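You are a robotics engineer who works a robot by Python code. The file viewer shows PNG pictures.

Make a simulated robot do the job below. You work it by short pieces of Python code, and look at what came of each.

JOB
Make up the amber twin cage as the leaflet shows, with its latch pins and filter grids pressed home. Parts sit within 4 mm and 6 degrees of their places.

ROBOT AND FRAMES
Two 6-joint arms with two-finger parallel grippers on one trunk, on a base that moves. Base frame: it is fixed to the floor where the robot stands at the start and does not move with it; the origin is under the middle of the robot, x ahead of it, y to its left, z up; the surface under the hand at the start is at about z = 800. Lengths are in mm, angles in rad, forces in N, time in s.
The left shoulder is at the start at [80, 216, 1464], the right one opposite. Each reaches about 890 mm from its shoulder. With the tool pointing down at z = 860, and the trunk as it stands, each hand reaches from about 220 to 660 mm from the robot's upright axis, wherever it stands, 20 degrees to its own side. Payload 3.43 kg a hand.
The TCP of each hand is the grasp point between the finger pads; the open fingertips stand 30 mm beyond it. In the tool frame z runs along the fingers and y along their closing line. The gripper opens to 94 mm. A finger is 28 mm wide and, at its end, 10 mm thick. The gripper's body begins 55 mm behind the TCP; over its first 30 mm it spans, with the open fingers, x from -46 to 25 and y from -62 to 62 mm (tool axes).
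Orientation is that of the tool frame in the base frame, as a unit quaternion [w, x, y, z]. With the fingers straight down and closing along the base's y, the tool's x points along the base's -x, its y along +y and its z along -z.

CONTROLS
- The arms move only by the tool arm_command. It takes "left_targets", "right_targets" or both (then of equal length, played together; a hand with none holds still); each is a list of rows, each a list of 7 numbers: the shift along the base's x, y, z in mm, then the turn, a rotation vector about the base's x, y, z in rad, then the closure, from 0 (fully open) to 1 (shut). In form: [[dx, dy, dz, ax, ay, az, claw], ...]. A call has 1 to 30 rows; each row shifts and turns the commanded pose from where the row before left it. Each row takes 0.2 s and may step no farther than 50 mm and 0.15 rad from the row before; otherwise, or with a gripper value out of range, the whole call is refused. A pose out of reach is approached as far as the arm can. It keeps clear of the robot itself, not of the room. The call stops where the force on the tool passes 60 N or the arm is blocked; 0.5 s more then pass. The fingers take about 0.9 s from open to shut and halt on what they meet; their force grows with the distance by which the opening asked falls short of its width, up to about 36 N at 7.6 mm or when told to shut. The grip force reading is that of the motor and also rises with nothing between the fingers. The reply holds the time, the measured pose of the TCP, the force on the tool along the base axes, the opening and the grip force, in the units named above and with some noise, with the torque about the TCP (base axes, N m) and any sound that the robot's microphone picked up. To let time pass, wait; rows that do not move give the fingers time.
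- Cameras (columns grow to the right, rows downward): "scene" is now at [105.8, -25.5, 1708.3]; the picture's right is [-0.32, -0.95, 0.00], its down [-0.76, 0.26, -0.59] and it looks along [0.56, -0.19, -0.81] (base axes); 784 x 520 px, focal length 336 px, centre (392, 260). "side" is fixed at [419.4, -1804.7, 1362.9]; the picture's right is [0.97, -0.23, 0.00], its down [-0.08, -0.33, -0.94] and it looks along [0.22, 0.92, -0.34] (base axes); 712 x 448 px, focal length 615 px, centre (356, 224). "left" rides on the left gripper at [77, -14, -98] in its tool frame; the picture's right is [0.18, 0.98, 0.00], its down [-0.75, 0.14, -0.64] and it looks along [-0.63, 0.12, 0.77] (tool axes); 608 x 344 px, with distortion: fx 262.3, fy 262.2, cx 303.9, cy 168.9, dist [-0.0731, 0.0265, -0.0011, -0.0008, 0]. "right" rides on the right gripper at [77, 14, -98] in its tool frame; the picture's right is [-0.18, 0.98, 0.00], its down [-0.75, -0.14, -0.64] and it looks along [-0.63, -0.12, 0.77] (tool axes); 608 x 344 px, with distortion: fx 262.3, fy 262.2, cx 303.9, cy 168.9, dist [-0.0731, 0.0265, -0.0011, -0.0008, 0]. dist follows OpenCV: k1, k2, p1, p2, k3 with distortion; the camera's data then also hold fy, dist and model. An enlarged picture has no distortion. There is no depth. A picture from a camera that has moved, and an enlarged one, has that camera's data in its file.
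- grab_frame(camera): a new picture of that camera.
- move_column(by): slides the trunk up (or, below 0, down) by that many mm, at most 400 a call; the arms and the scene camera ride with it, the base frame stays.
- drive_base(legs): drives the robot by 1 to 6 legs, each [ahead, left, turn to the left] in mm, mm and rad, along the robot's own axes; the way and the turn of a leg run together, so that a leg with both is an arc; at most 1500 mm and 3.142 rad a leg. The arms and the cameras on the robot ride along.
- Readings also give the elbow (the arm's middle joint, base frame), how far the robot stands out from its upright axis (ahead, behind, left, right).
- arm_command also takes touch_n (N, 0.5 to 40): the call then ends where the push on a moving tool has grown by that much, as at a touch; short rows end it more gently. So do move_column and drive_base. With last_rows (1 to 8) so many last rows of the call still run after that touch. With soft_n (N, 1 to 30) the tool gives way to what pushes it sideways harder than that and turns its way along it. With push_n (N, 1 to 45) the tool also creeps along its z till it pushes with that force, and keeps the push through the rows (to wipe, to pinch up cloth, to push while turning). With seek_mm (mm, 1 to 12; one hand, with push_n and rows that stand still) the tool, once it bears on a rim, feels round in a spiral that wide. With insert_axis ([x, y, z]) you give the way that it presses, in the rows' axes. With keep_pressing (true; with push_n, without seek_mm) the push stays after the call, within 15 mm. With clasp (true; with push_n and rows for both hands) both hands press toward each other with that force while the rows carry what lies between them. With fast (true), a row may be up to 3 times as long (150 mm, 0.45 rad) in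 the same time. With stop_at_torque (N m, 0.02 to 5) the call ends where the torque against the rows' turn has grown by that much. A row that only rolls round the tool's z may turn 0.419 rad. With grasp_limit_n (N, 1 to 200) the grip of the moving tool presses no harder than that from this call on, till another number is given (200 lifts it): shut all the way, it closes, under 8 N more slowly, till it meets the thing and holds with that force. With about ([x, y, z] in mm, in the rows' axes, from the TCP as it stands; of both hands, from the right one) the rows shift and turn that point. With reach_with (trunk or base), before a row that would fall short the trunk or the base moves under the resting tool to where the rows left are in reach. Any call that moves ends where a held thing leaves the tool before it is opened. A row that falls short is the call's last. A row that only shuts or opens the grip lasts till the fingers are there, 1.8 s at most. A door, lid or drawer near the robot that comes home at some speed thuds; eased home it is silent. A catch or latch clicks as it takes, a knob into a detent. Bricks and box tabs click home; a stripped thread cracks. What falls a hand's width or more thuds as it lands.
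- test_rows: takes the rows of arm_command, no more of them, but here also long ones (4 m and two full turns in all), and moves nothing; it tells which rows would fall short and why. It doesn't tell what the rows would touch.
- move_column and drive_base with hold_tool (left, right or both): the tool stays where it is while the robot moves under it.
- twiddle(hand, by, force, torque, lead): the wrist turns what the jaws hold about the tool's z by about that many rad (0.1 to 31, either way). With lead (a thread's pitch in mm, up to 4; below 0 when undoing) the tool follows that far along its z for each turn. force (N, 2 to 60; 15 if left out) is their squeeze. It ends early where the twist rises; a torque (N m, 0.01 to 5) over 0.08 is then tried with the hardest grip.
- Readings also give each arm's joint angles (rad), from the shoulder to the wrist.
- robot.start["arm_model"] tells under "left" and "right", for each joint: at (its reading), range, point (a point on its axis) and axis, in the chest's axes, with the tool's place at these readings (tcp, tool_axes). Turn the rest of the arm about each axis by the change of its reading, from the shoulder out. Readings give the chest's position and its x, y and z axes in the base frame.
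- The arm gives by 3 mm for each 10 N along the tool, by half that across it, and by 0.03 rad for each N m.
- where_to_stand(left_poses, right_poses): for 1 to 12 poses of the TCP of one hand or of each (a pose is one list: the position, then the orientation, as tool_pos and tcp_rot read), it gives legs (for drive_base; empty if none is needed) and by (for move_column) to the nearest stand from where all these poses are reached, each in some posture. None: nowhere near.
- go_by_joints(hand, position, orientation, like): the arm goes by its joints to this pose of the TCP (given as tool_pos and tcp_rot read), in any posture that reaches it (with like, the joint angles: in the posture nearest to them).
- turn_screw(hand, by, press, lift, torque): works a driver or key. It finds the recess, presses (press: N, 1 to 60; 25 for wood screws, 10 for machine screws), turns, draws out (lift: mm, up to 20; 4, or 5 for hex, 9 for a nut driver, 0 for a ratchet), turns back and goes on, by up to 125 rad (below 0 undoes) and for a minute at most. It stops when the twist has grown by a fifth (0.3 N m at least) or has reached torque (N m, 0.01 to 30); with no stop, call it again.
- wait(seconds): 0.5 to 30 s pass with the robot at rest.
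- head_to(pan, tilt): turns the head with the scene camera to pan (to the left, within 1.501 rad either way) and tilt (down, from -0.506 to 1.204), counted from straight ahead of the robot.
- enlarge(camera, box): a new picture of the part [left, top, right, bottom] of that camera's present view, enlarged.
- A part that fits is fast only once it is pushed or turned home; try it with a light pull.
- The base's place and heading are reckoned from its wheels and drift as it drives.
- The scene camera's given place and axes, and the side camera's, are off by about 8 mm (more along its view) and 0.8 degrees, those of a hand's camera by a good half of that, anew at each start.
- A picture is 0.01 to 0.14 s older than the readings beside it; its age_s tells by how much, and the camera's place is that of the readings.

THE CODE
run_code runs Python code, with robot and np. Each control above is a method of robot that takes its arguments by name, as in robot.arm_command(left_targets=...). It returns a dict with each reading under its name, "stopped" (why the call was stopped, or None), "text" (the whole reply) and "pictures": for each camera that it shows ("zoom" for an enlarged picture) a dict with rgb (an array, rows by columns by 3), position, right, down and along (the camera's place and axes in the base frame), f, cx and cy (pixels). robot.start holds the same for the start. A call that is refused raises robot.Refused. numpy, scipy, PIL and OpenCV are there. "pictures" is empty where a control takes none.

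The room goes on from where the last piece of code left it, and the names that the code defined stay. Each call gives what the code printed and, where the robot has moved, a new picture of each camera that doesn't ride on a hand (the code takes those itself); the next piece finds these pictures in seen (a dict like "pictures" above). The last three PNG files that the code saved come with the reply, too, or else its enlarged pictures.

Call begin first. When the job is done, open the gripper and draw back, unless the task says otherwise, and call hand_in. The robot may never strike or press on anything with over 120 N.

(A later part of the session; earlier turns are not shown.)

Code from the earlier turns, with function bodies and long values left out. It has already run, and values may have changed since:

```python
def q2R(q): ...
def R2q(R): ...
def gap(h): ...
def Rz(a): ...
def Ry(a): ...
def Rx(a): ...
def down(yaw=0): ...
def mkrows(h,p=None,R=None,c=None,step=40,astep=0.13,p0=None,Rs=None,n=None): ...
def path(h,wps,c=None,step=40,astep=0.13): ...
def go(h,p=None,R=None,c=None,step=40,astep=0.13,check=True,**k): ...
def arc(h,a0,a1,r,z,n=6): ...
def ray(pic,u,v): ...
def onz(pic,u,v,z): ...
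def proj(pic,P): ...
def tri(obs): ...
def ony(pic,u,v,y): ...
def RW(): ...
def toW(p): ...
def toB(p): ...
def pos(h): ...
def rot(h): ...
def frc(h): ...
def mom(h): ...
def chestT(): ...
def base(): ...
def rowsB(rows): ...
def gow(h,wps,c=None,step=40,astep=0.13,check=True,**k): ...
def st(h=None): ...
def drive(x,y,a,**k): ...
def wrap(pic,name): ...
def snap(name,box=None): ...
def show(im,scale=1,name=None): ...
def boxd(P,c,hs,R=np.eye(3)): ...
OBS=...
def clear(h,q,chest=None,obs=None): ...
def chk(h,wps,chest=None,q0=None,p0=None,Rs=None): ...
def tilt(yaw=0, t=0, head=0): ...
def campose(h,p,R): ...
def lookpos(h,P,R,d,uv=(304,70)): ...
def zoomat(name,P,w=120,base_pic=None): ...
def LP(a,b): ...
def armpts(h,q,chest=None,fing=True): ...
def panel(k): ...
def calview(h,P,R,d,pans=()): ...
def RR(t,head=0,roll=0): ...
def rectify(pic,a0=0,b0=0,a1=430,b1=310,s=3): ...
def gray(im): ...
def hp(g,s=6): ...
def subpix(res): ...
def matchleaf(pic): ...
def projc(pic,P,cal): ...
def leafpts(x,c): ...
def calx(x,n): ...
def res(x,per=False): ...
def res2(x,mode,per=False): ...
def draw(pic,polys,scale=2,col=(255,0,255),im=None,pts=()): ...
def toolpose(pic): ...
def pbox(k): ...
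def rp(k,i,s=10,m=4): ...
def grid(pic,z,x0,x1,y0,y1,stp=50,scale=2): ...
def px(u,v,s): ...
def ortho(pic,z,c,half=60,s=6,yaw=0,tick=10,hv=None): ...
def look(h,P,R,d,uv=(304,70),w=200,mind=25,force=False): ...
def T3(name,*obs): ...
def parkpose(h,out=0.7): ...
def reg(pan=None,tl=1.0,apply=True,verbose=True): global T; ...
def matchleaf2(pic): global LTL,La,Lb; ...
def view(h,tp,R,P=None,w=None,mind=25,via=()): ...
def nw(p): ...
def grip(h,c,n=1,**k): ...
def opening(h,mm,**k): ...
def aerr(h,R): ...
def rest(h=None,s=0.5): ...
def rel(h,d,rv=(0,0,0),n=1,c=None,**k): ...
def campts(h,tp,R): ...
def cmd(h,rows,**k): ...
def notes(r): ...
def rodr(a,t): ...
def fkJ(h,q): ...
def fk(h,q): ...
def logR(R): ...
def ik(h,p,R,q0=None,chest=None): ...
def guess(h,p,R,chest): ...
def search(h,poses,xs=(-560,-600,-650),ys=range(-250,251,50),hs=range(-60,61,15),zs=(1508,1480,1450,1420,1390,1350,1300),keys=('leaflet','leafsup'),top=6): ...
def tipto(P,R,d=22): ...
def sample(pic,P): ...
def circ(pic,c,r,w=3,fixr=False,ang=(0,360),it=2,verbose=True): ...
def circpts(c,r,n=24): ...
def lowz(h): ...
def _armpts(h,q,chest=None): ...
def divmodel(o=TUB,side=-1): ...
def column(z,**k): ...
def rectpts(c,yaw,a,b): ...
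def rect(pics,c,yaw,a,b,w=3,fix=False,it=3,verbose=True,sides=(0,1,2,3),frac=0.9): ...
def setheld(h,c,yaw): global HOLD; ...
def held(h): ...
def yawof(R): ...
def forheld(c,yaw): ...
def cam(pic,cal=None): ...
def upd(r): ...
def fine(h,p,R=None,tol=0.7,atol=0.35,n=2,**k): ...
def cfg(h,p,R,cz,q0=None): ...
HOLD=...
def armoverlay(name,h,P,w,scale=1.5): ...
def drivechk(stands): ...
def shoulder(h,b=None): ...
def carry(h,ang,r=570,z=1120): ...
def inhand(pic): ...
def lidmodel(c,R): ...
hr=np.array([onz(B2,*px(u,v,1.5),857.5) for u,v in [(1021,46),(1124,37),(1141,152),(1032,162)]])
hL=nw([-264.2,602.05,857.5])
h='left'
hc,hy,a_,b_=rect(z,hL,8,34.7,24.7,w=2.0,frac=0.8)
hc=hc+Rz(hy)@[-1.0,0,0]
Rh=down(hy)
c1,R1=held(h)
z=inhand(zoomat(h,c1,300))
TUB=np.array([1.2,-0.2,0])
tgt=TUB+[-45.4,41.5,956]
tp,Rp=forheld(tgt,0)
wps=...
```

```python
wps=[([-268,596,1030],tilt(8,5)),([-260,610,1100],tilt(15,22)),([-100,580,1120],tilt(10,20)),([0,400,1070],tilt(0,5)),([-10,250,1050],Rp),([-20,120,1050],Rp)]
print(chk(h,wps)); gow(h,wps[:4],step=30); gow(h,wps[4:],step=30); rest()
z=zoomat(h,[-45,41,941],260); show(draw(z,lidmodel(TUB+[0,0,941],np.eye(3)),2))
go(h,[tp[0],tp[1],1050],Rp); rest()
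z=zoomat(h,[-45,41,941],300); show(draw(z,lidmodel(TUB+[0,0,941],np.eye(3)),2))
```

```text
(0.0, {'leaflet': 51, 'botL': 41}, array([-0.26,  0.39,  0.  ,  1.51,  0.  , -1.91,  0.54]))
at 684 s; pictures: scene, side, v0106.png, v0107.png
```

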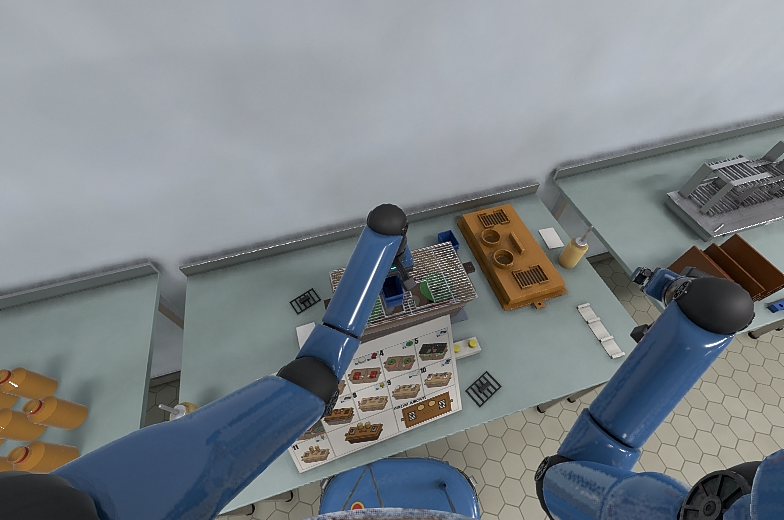

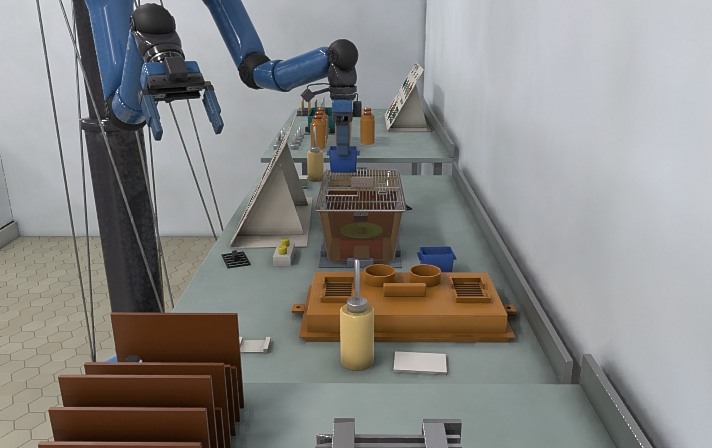

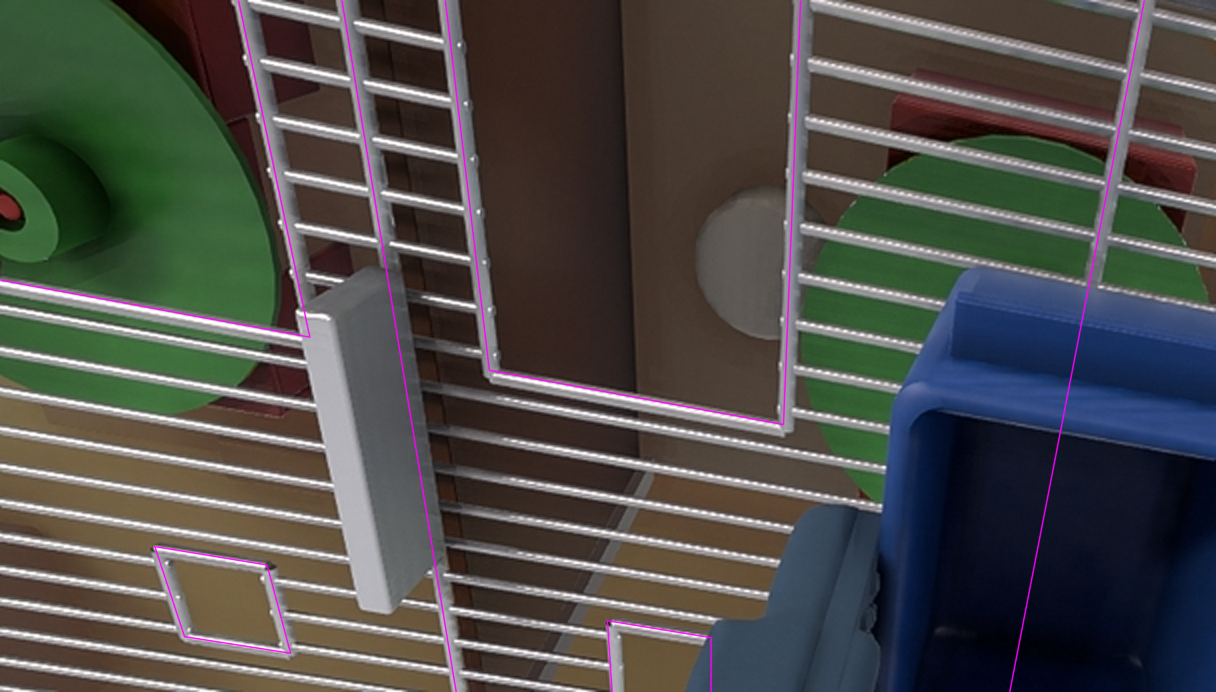

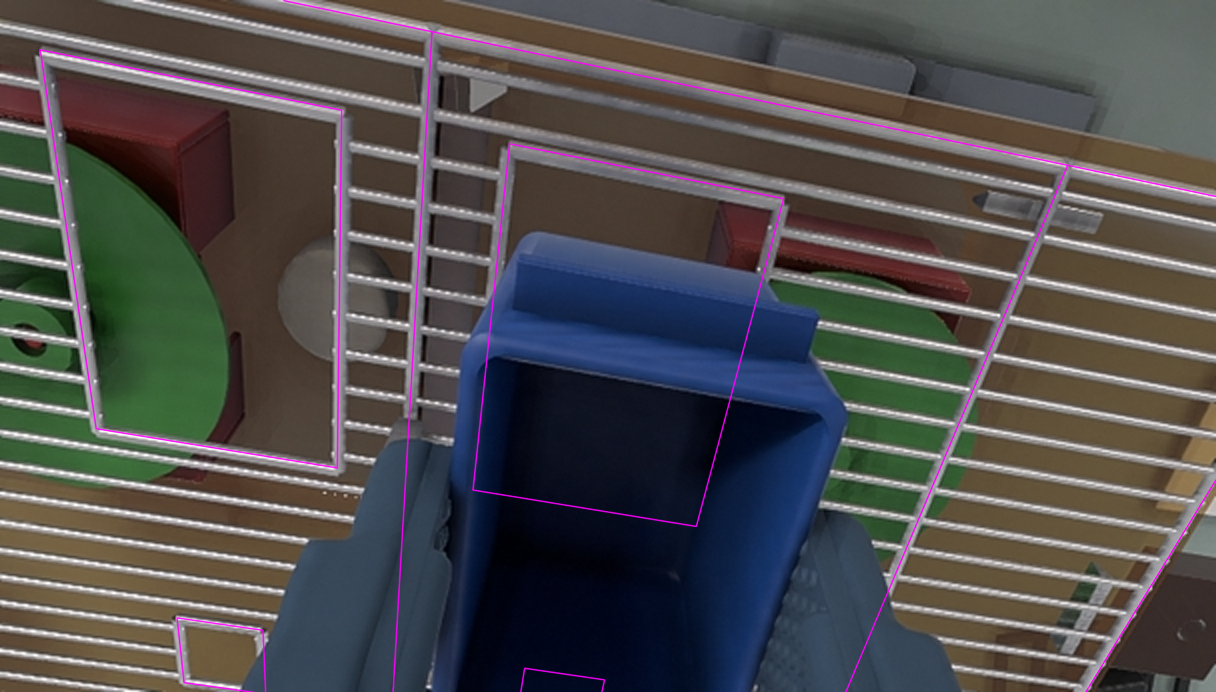

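```python
tgt=np.array([-44.1,41.5,956]); tp,Rp=forheld(tgt,0)
go(h,tp+[0,0,50],Rp,step=10,touch_n=3); fine(h,tp+[0,0,48],Rp,touch_n=3); rest()
r=rel(h,[0,0,-36],n=12,touch_n=3); 
if not r['stopped']: r=rel(h,[0,0,-15],n=13,touch_n=3)
rest(); st(h); print(held(h)[0])
z=zoomat(h,[-45,41,941],300); show(z,2); a=zoomat('side',[-44,41,950],90); show(a,1.5)
```

```text
fine err [ 0.03 -0.53 -0.16] [-0.09 -0.01 -0.11]
left p [-43.6  40.6 973.8] z [-0.006  0.001 -1.   ] yaw 0.3 F [0.4 0.1 1. ] M [-0.06  0.   -0.01] gap 48.8 gf 19.3 j [-0.42  0.45  0.    1.18  0.   -1.64  0.7 ]
stopped None t 693.3 base [-569.5  182.4  -15.6] chestz 1505.1
[-43.64390808  40.90622774 953.42351966]
at 693 s; pictures: scene, side, v0108.png, v0109.png
```

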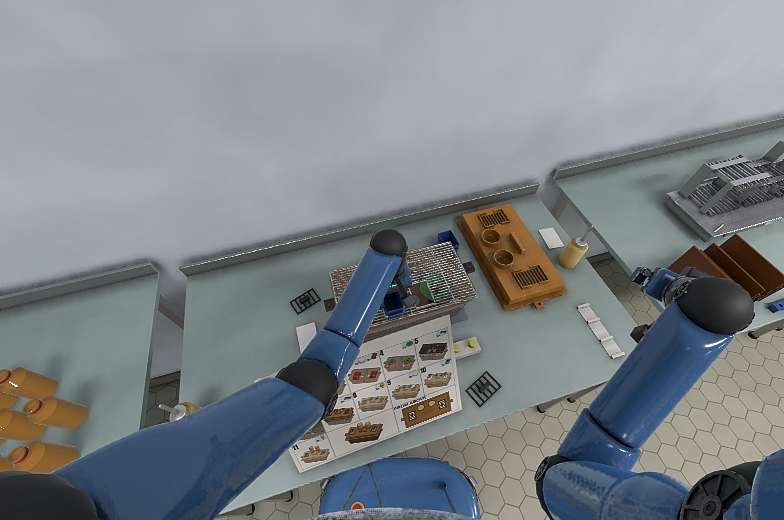

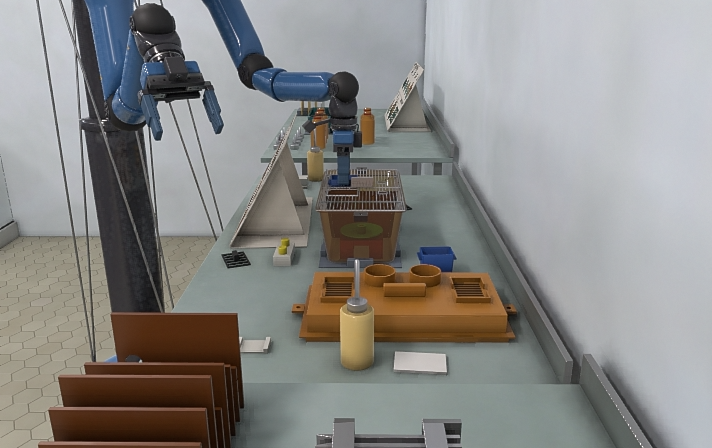

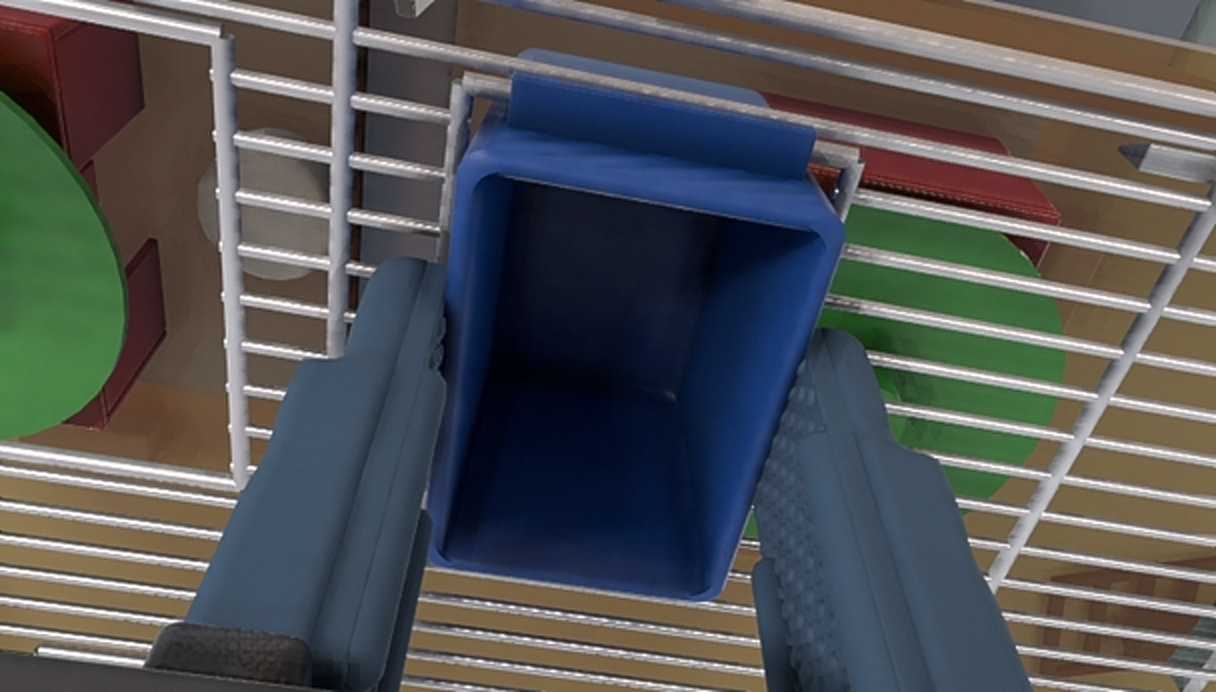

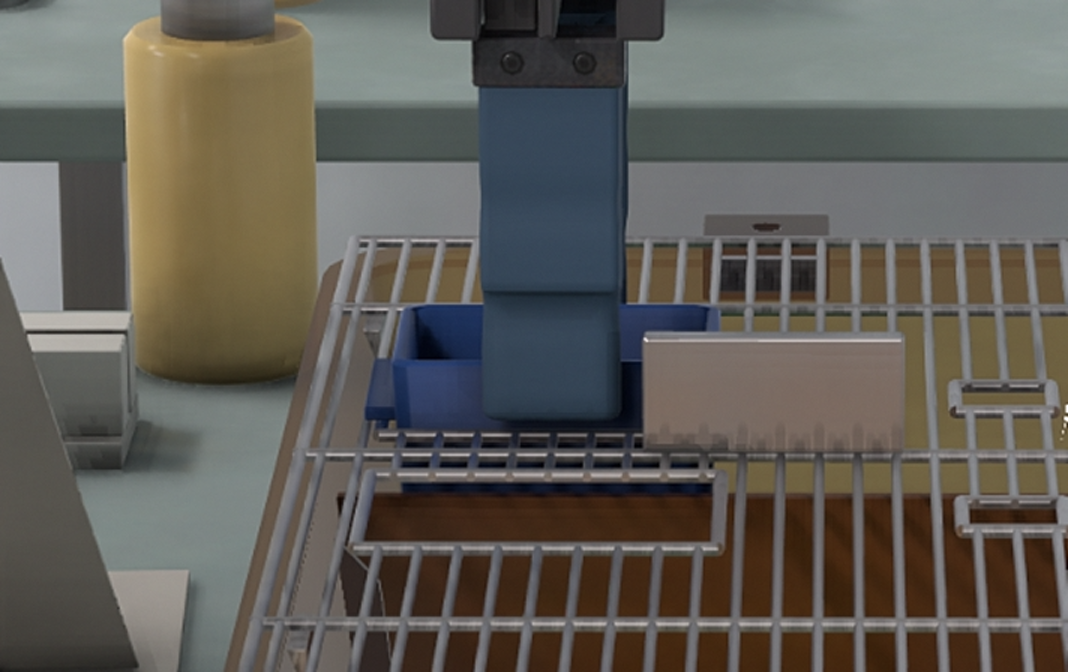

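```python
import inspect
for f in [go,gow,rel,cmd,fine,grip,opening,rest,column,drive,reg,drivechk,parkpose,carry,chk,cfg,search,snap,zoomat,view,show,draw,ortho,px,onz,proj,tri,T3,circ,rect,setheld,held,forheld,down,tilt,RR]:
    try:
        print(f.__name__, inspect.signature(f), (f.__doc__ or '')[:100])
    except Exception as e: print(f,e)
st('left'); st('right'); print(base())
print(OBS.keys() if isinstance(OBS,dict) else OBS)
```

```text
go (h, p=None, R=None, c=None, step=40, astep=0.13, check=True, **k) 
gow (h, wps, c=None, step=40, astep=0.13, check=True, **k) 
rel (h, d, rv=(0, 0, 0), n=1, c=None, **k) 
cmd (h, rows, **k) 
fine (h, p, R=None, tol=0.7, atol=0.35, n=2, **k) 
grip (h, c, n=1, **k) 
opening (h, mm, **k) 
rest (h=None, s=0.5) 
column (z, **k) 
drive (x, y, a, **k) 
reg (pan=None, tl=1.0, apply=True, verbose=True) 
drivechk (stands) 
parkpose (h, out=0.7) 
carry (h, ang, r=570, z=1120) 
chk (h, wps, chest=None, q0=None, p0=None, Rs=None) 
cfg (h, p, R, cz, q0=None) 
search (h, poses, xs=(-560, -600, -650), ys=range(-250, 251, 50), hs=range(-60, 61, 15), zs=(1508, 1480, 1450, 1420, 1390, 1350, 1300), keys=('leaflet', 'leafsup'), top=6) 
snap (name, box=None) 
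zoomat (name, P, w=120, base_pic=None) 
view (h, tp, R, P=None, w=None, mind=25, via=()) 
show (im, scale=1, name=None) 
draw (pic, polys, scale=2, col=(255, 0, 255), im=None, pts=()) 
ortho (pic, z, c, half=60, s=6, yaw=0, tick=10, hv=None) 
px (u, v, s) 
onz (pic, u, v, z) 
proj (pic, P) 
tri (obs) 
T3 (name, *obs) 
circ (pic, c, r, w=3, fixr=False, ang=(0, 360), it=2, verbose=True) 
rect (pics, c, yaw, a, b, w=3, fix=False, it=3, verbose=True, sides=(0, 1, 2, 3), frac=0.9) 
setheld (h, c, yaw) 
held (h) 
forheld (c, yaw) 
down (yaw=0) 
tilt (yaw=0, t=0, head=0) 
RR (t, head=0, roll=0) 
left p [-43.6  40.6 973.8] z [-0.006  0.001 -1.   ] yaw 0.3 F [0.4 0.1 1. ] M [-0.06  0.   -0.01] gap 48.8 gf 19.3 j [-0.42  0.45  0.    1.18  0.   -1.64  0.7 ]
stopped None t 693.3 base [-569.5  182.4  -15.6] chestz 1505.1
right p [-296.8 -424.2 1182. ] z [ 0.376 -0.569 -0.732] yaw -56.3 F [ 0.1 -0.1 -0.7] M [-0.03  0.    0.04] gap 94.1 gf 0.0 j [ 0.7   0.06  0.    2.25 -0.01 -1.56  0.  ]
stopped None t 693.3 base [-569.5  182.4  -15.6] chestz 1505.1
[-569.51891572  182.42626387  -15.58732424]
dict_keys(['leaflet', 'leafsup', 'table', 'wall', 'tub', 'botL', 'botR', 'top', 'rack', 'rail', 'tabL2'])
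at 693 s; pictures: none, as the robot has not moved
```

```python
import marshal, dis
print(OBS)
print(HOLD)
opening('left',58); st('left')
r=rel('left',[0,0,30],touch_n=4); st('left')
r=rel('left',[0,0,40],n=1); st('left')
p=snap('left'); show(p['rgb'],2)
```

```text
{'leaflet': (array([-260.75726047,  149.32890001,  933.62209596]), [154, 215, 2], array([[-0.49844782,  0.0451651 , -0.86574239],
       [-0.02490939, -0.99897579, -0.03777429],
       [-0.86656177,  0.0027366 ,  0.49906234]])), 'leafsup': (array([-209.11661147,  150.05349982,  880.        ]), [50, 190, 80], array([[ 0.99818769, -0.06017748,  0.        ],
       [ 0.06017748,  0.99818769,  0.        ],
       [ 0.        ,  0.        ,  1.        ]])), 'table': (array([-18.57257353,  -1.80817937, 785.        ]), [350, 650, 15], array([[ 0.99986254, -0.01657987,  0.        ],
       [ 0.01657987,  0.99986254,  0.        ],
       [ 0.        ,  0.        ,  1.        ]])), 'wall': (array([ 393.37079482,    5.02272633, 1200.        ]), [20, 2000, 600], array([[ 0.99986254, -0.01657987,  0.        ],
       [ 0.01657987,  0.99986254,  0.        ],
       [ 0.        ,  0.        ,  1.        ]])), 'tub': ([0, 0, 872], [100, 188, 70], array([[1., 0., 0.],
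       [0., 1., 0.],
       [0., 0., 1.]])), 'botL': (array([-159.33668909,  585.93875918,  893.        ]), [28, 28, 93], array([[ 0.99986254, -0.01657987,  0.        ],
       [ 0.01657987,  0.99986254,  0.        ],
       [ 0.        ,  0.        ,  1.        ]])), 'botR': (array([  48.61621045, -615.77859177,  900.        ]), [28, 28, 100], array([[ 0.99986254, -0.01657987,  0.        ],
       [ 0.01657987,  0.99986254,  0.        ],
       [ 0.        ,  0.        ,  1.        ]])), 'top': (array([ 110.37420155, -419.72770415,  840.        ]), [195, 105, 40], array([[ 0.99986254, -0.01657987,  0.        ],
       [ 0.01657987,  0.99986254,  0.        ],
       [ 0.        ,  0.        ,  1.        ]])), 'rack': ([-220, -900, 900], [90, 125, 100], array([[1., 0., 0.],
       [0., 1., 0.],
       [0., 0., 1.]])), 'rail': ([335, 0, 825], [12, 650, 25], array([[1., 0., 0.],
       [0., 1., 0.],
       [0., 0., 1.]])), 'tabL2': ([-20, 1100, 890], [350, 380, 90], array([[1., 0., 0.],
       [0., 1., 0.],
       [0., 0., 1.]]))}
{'t': array([-0.04571708,  0.3       , 20.33181088]), 'R': array([[-0.99998201, -0.0002748 ,  0.00599242],
       [-0.00027686,  0.9999999 , -0.00034225],
       [-0.00599233, -0.00034391, -0.99998199]])}
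left p [-43.3  41.7 973. ] z [-0.006  0.001 -1.   ] yaw 0.3 F [-0.3 -0.9  0. ] M [-0.01  0.03 -0.01] gap 57.9 gf 0.2 j [-0.42  0.45  0.    1.18  0.   -1.64  0.7 ]
stopped None t 694.0 base [-569.5  182.4  -15.6] chestz 1505.0
left p [ -43.4   41.6 1003.9] z [-0.006  0.001 -1.   ] yaw 0.3 F [ 0.2  0.1 -0.1] M [ 0.03 -0.02 -0.02] gap 57.9 gf 0.0 j [-0.42  0.45  0.    1.27  0.   -1.73  0.7 ]
stopped None t 695.9 base [-569.5  182.4  -15.6] chestz 1505.0
left p [ -43.1   41.7 1043.6] z [-0.006  0.001 -1.   ] yaw 0.3 F [-0.9  0.7  0.2] M [ 0.   -0.01  0.01] gap 57.9 gf 0.0 j [-0.42  0.46  0.    1.38  0.   -1.85  0.7 ]
stopped None t 696.6 base [-569.5  182.4  -15.6] chestz 1505.0
at 697 s; pictures: scene, side, v0110.png
```

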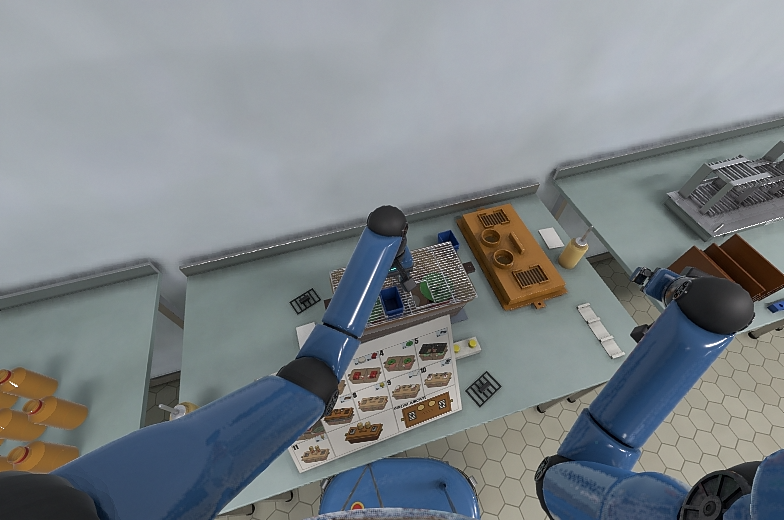

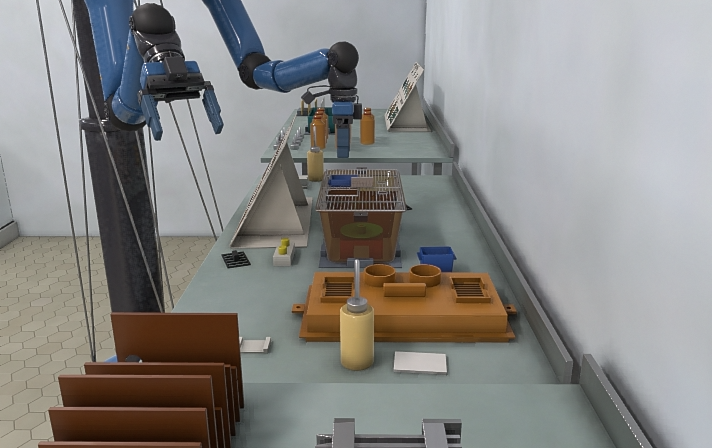

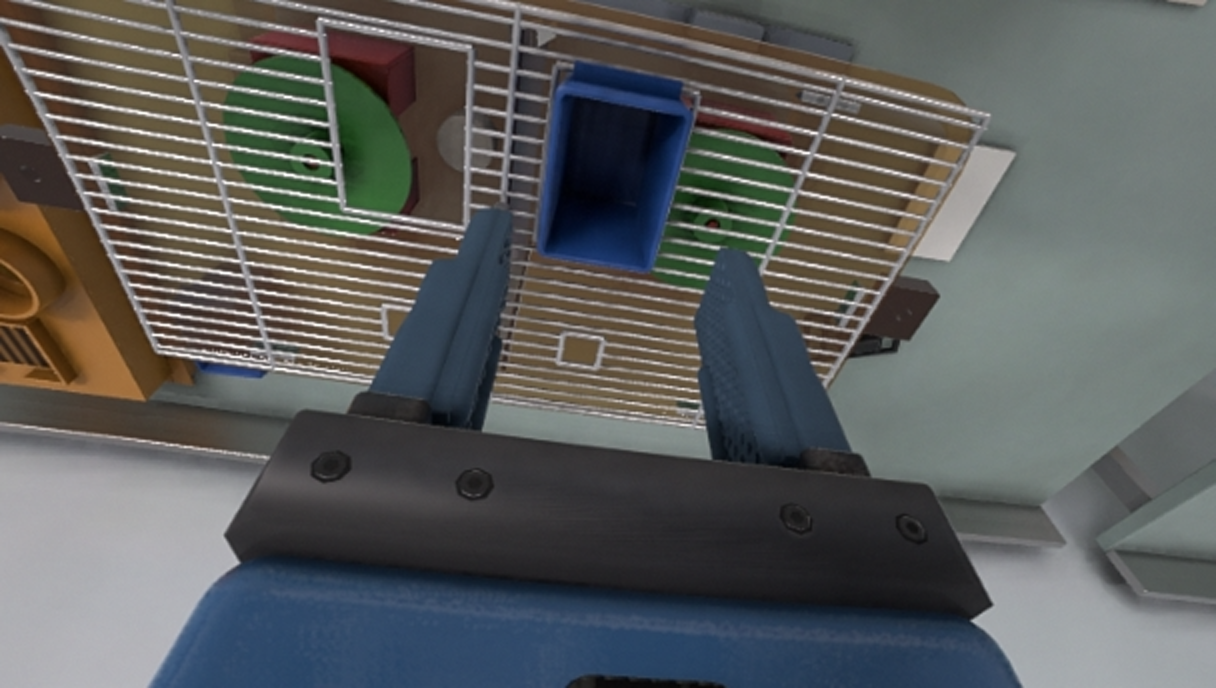

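```python
z=zoomat('left',np.array([-44,41.5,953.5]),130)
res=rect([z],np.array([-44.1,41.5,953.5]),0,69.8,49.6,w=2,fix=True)
print(res)
show(ortho(z,953.5,[-44,41.5],half=60,s=6))
print(hr)
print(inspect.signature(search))
print(search('right',[(np.array([167.6,-216.7,876.8]),down(2)),(np.array([167.6,-216.7,1060]),down(2)),(np.array([-44,-41.5,1060]),down(0)),(np.array([-44,-41.5,973]),down(0))]))
```

```text
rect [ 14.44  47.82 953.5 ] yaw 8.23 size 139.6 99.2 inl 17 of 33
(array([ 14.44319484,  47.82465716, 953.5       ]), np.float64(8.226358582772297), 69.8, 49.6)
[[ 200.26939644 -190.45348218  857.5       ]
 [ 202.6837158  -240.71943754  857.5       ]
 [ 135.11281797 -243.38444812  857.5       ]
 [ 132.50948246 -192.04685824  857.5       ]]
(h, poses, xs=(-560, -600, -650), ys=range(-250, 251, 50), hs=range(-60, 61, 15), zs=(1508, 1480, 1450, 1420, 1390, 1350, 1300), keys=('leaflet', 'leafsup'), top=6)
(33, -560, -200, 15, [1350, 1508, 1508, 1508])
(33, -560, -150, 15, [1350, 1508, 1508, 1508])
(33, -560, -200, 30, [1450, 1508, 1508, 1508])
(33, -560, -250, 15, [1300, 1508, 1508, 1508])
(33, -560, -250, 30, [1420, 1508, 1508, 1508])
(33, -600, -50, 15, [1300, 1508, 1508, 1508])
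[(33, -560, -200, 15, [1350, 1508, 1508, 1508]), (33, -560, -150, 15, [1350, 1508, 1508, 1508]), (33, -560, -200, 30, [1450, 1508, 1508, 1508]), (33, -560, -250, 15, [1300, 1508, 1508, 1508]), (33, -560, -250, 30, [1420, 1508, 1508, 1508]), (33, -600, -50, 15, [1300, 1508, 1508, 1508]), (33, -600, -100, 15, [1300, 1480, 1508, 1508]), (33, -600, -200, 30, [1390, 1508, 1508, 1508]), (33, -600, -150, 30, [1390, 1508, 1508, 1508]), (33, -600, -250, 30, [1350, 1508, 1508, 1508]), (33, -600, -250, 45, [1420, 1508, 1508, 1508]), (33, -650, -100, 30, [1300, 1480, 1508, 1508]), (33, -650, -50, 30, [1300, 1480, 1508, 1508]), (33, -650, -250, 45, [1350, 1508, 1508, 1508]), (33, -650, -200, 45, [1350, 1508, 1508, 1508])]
at 697 s; pictures: v0111.png
```

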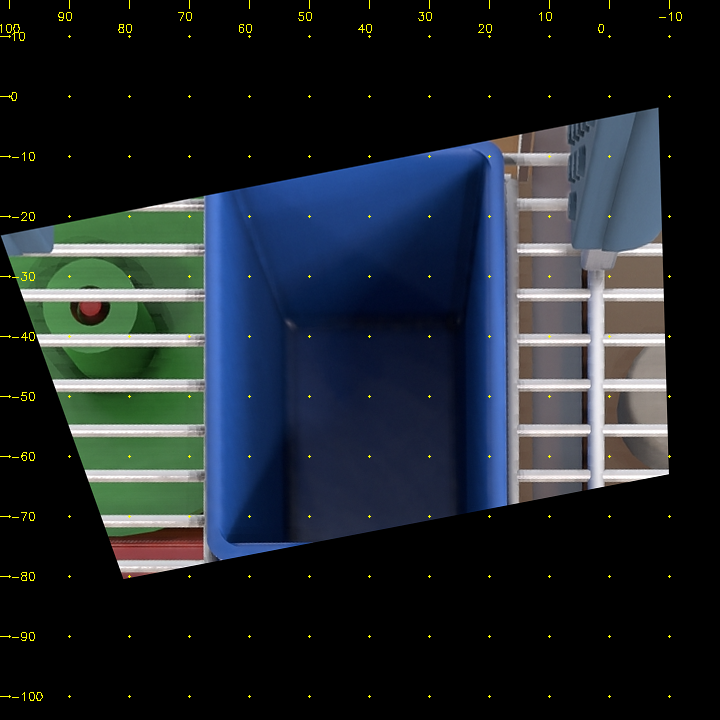

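```python
z=zoomat('left',np.array([-44,41.5,953.5]),220)
res=rect([z],np.array([-43.1,42,953.5]),0,34.9,24.8,w=2,fix=True)
pp,RRp=parkpose('left')
print(pp, chk('left',[(np.array([-43,41.7,1085]),down(0)),(pp,RRp)]))
print(drivechk([(-600,0,0),(-560,-200,30)]))
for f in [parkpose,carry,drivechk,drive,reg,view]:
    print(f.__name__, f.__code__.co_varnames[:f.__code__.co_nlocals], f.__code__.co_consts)
```

```text
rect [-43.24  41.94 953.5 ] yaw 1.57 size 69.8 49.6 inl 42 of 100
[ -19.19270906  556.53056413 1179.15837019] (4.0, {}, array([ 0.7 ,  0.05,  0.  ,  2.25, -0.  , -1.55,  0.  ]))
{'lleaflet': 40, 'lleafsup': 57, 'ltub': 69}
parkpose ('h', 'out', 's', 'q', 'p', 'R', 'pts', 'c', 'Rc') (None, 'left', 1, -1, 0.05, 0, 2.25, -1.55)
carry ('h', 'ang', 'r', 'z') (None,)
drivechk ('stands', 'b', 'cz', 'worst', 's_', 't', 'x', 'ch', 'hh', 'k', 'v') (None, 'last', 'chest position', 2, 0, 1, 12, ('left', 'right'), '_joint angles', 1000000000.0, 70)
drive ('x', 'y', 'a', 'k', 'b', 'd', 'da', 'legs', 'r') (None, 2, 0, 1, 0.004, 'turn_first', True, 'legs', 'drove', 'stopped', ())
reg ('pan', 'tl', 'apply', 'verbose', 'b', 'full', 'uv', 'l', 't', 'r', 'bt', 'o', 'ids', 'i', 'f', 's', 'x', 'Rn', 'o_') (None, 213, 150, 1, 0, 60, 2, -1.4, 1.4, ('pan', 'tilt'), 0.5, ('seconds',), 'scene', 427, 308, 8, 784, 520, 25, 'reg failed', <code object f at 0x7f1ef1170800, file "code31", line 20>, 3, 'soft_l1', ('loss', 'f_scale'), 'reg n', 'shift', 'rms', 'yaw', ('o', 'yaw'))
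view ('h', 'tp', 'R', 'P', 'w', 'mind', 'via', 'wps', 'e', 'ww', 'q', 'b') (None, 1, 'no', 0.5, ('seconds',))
at 697 s; pictures: 1140_zoom.png
```

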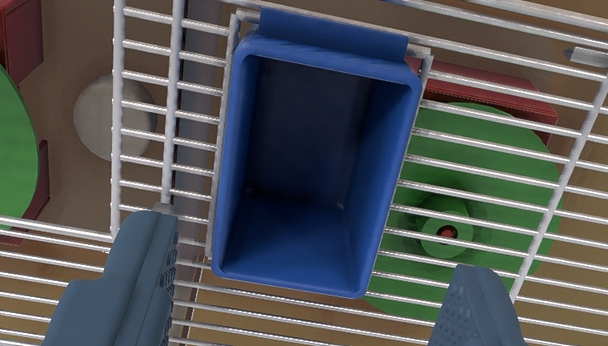

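```python
gow('left',[(np.array([-43,41.7,1085]),down(0)),(pp,RRp)]); st('left')
print(drivechk([(-600,0,0),(-560,-200,30)]))
```

```text
left p [ -19.5  555.6 1178.1] z [ 0.62   0.282 -0.733] yaw 24.3 F [ 0.1 -0.4  0.4] M [-0.   -0.02 -0.03] gap 57.9 gf 0.1 j [ 0.7   0.04  0.    2.25 -0.   -1.55  0.  ]
stopped None t 700.8 base [-569.5  182.4  -15.6] chestz 1505.1
{}
at 701 s; pictures: scene, side
```

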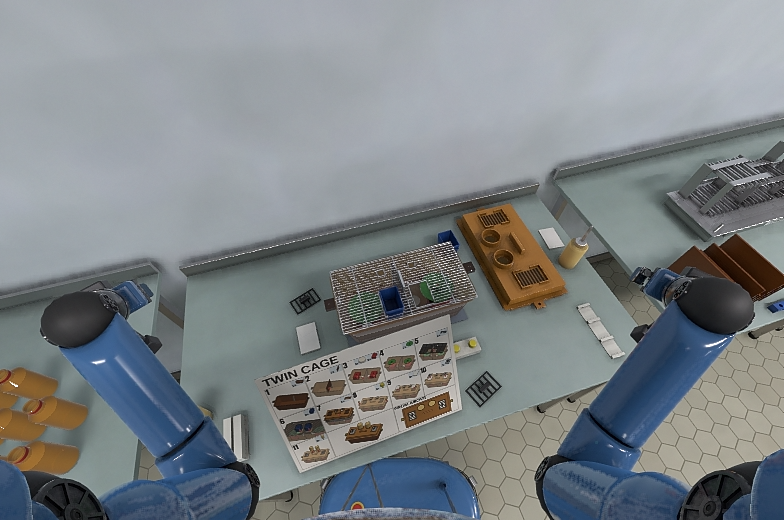

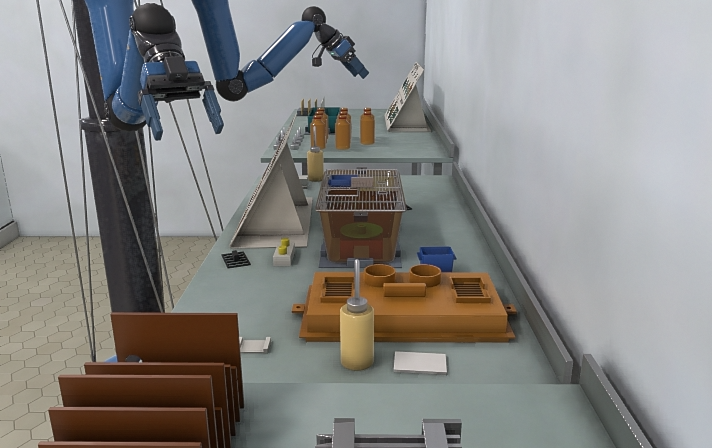

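```python
drive(-600,0,0); drive(-560,-195,33); reg(); st('right'); st('left')
h='right'
P=[(np.array([167.6,-216.7,876.8]),down(2)),(np.array([167.6,-216.7,1060]),down(2)),(np.array([-44,-41.5,1060]),down(0)),(np.array([-44,-41.5,973]),down(0))]
for cz in (1505,1480,1460,1440):
    print(cz,[cfg(h,p,R,cz)[:2] for p,R in P])
```

```text
drove [-598.4   -1.8    0.1] None
drove [-556.6 -192.    34. ] None
reg n 192 shift [-1.32  0.36  1.02] rms 0.13
right p [  73.2 -381.3 1182.7] z [ 0.676 -0.092 -0.731] yaw -7.5 F [ 0.4 -0.7  0.2] M [-0.04  0.02  0.03] gap 94.1 gf 0.0 j [ 0.7   0.06  0.    2.25 -0.01 -1.56  0.  ]
stopped None t 709.5 base [-561.3 -186.8   33. ] chestz 1506.5
left p [-481.3  472.3 1178.2] z [ 0.198  0.652 -0.732] yaw 73.1 F [ 0.2 -0.1 -0.2] M [0.   0.04 0.01] gap 57.9 gf 0.1 j [ 0.7   0.04  0.    2.25 -0.   -1.54  0.  ]
stopped None t 709.5 base [-561.3 -186.8   33. ] chestz 1506.5
1505 [(59.9, array([ 0.38,  0.75,  0.  ,  0.36,  0.  , -1.09,  0.16])), (0.0, array([ 0.38,  0.61,  0.  ,  1.19,  0.  , -1.8 ,  0.16])), (0.0, array([-0.13,  0.27,  0.  ,  1.73,  0.  , -2.  ,  0.7 ])), (0.0, array([-0.13,  0.23,  0.  ,  1.51,  0.  , -1.74,  0.7 ]))]
1480 [(0.0, array([ 0.38,  0.81,  0.  ,  0.29,  0.  , -1.11,  0.16])), (0.0, array([ 0.38,  0.62,  0.  ,  1.25, -0.  , -1.87,  0.16])), (24.8, array([-0.13,  0.3 ,  0.  ,  1.78,  0.  , -2.01,  0.7 ])), (0.0, array([-0.13,  0.23,  0.  ,  1.58,  0.  , -1.82,  0.7 ]))]
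1460 [(0.0, array([ 0.38,  0.7 ,  0.  ,  0.59,  0.  , -1.29,  0.16])), (0.0, array([ 0.38,  0.63,  0.  ,  1.29, -0.  , -1.92,  0.16])), (47.0, array([-0.13,  0.32,  0.  ,  1.82,  0.  , -2.01,  0.7 ])), (0.0, array([-0.13,  0.24,  0.  ,  1.63,  0.  , -1.88,  0.7 ]))]
1440 [(0.0, array([ 0.38,  0.65,  0.  ,  0.74,  0.  , -1.39,  0.16])), (0.0, array([ 0.38,  0.65,  0.  ,  1.32, -0.  , -1.98,  0.16])), (69.9, array([-0.13,  0.35,  0.  ,  1.85,  0.  , -2.01,  0.7 ])), (0.0, array([-0.13,  0.25,  0.  ,  1.68,  0.  , -1.94,  0.7 ]))]
at 709 s; pictures: scene, side, 1149_zoom.png
```

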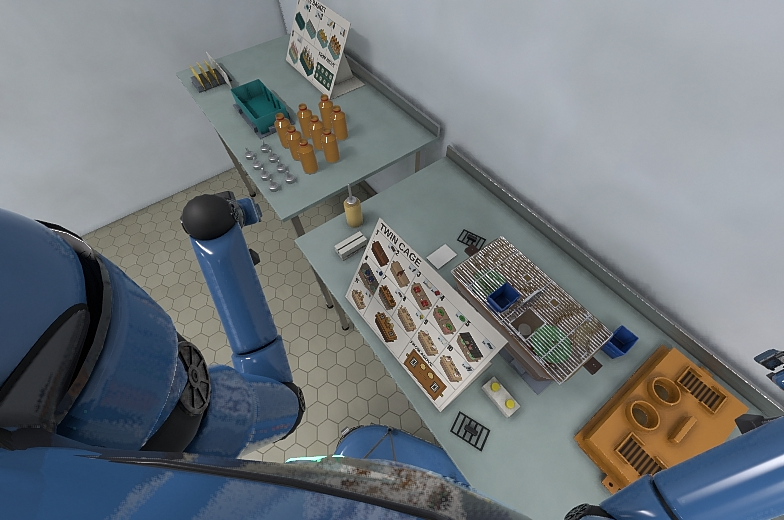

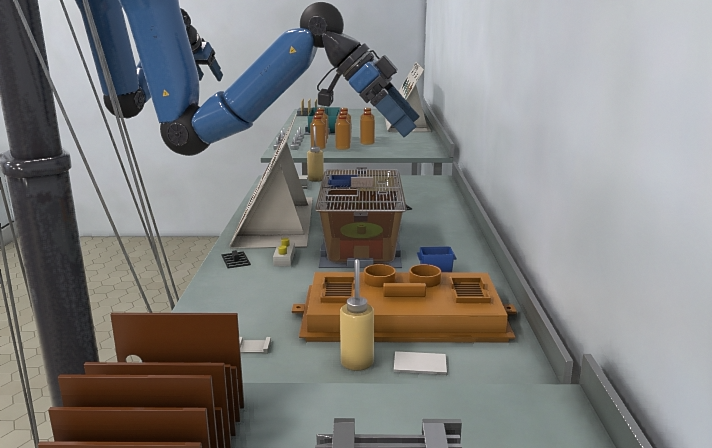

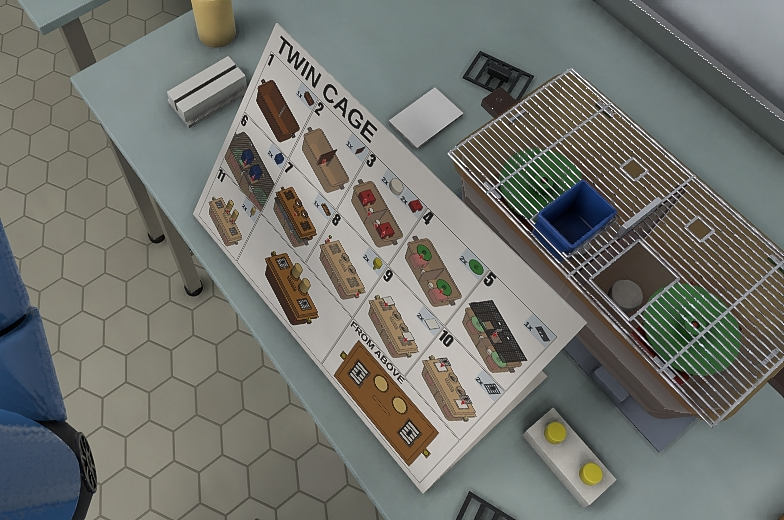

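```python
column(1465)
tp=np.array([167.6,-216.7,1040.])
print(chk(h,[(tp,down(2)),(np.array([167.6,-216.7,876.8]),down(2))]))
gow(h,[(tp,down(2))]); opening(h,66)
gow(h,[(np.array([167.6,-216.7,945.]),down(2))]); rest(); st(h)
p1=snap(h); z=zoomat(h,np.array([167.6,-216.7,857.5]),260)
res=rect([z],np.array([167.6,-216.7,857.5]),2,34.9,24.8,w=3,fix=True)
show(p1['rgb'],2)
show(ortho(z,857.5,[167.6,-216.7],half=60,s=6))
```

```text
(0.0, {'table': 45, 'tub': 32, 'top': 33}, array([ 0.38,  0.75,  0.  ,  0.48,  0.  , -1.22,  0.16]))
right p [ 167.4 -216.8  945.9] z [ 0.  0. -1.] yaw 2.1 F [ 0.2 -0.7  0.5] M [-0.02  0.01  0.  ] gap 66.0 gf 0.0 j [ 0.38  0.62  0.    0.94  0.   -1.56  0.16]
stopped None t 716.3 base [-561.3 -186.8   33. ] chestz 1463.7
rect [ 165.81 -216.54  857.5 ] yaw 3.07 size 69.8 49.6 inl 77 of 100
at 716 s; pictures: scene, side, v0112.png, v0113.png
```

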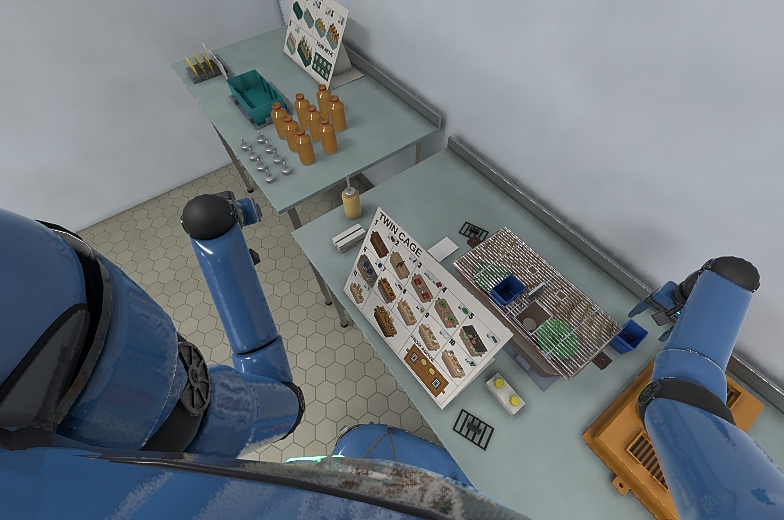

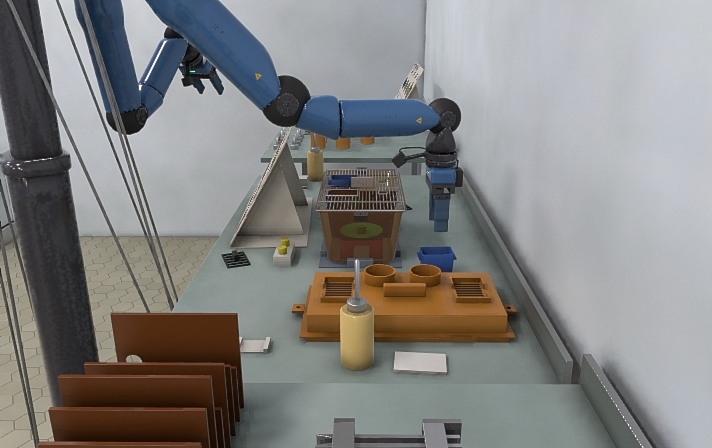

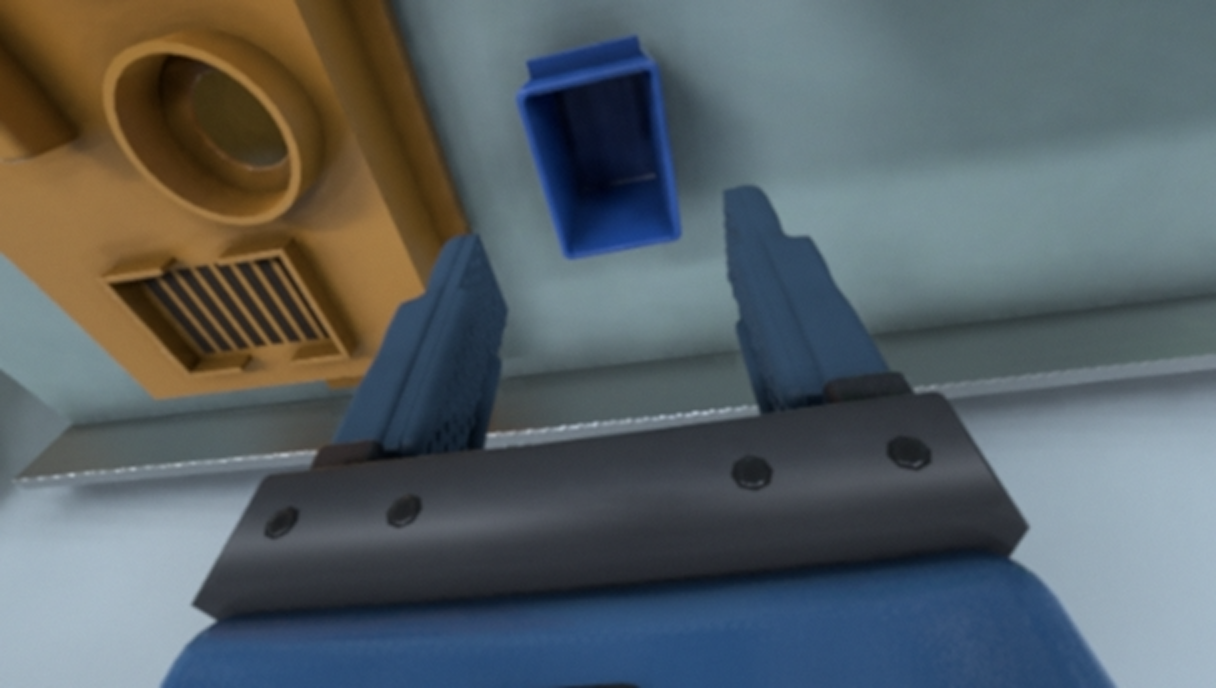

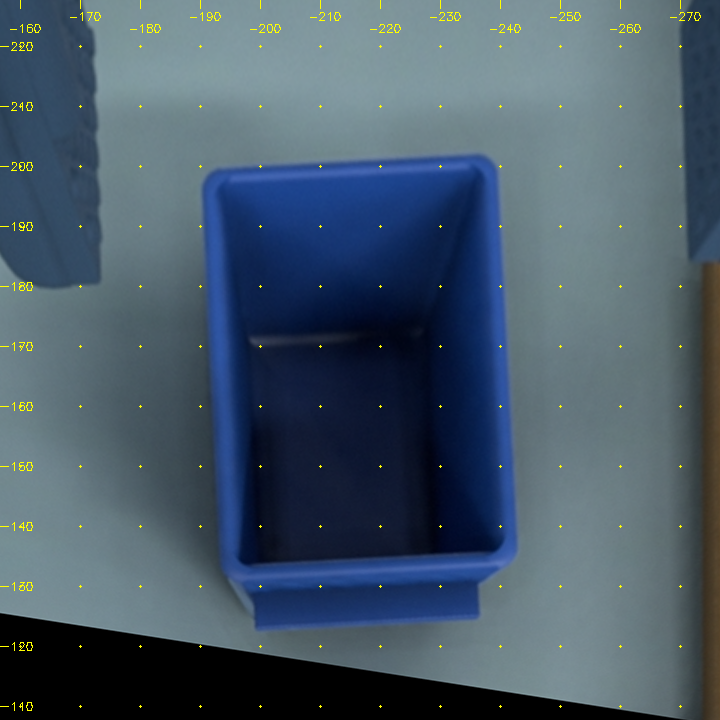

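```python
c=np.array([166.0,-216.6,857.5])
gow(h,[(np.array([166,-216.6,905.]),down(3))])
go(h,np.array([166,-216.6,876.8]),down(3),touch_n=5); rest(); st(h)
grip(h,1,grasp_limit_n=22); rest(); st(h)
setheld(h,c,3.0); print(held(h))
z=zoomat(h,c,300); 
res=rect([z],c,3,34.9,24.8,w=2,fix=True)
show(ortho(z,857.5,c[:2],half=60,s=6))
```

```text
right p [ 166.8 -215.8  876.5] z [-0.002 -0.002 -1.   ] yaw 3.0 F [-1.3 -0.9 -0.2] M [ 0.02  0.06 -0.01] gap 66.0 gf 0.0 j [ 0.38  0.73  0.    0.51  0.   -1.25  0.14]
stopped None t 719.3 base [-561.3 -186.8   33. ] chestz 1463.7
right p [ 166.1 -217.4  876.7] z [-0.     0.002 -1.   ] yaw 2.9 F [-0.6  0.1  1.1] M [-0.03  0.09 -0.03] gap 49.1 gf 19.5 j [ 0.38  0.72  0.    0.53  0.   -1.25  0.14]
stopped None t 721.2 base [-561.3 -186.8   33. ] chestz 1463.7
held [ 0.03  0.8  19.25]
(array([ 166. , -216.6,  857.5]), array([[ 0.99862953, -0.05233596,  0.        ],
       [ 0.05233596,  0.99862953, -0.        ],
       [-0.        , -0.        ,  1.        ]]))
rect [ 166.33 -215.25  857.5 ] yaw 3.09 size 69.8 49.6 inl 62 of 100
at 721 s; pictures: scene, side, v0114.png
```

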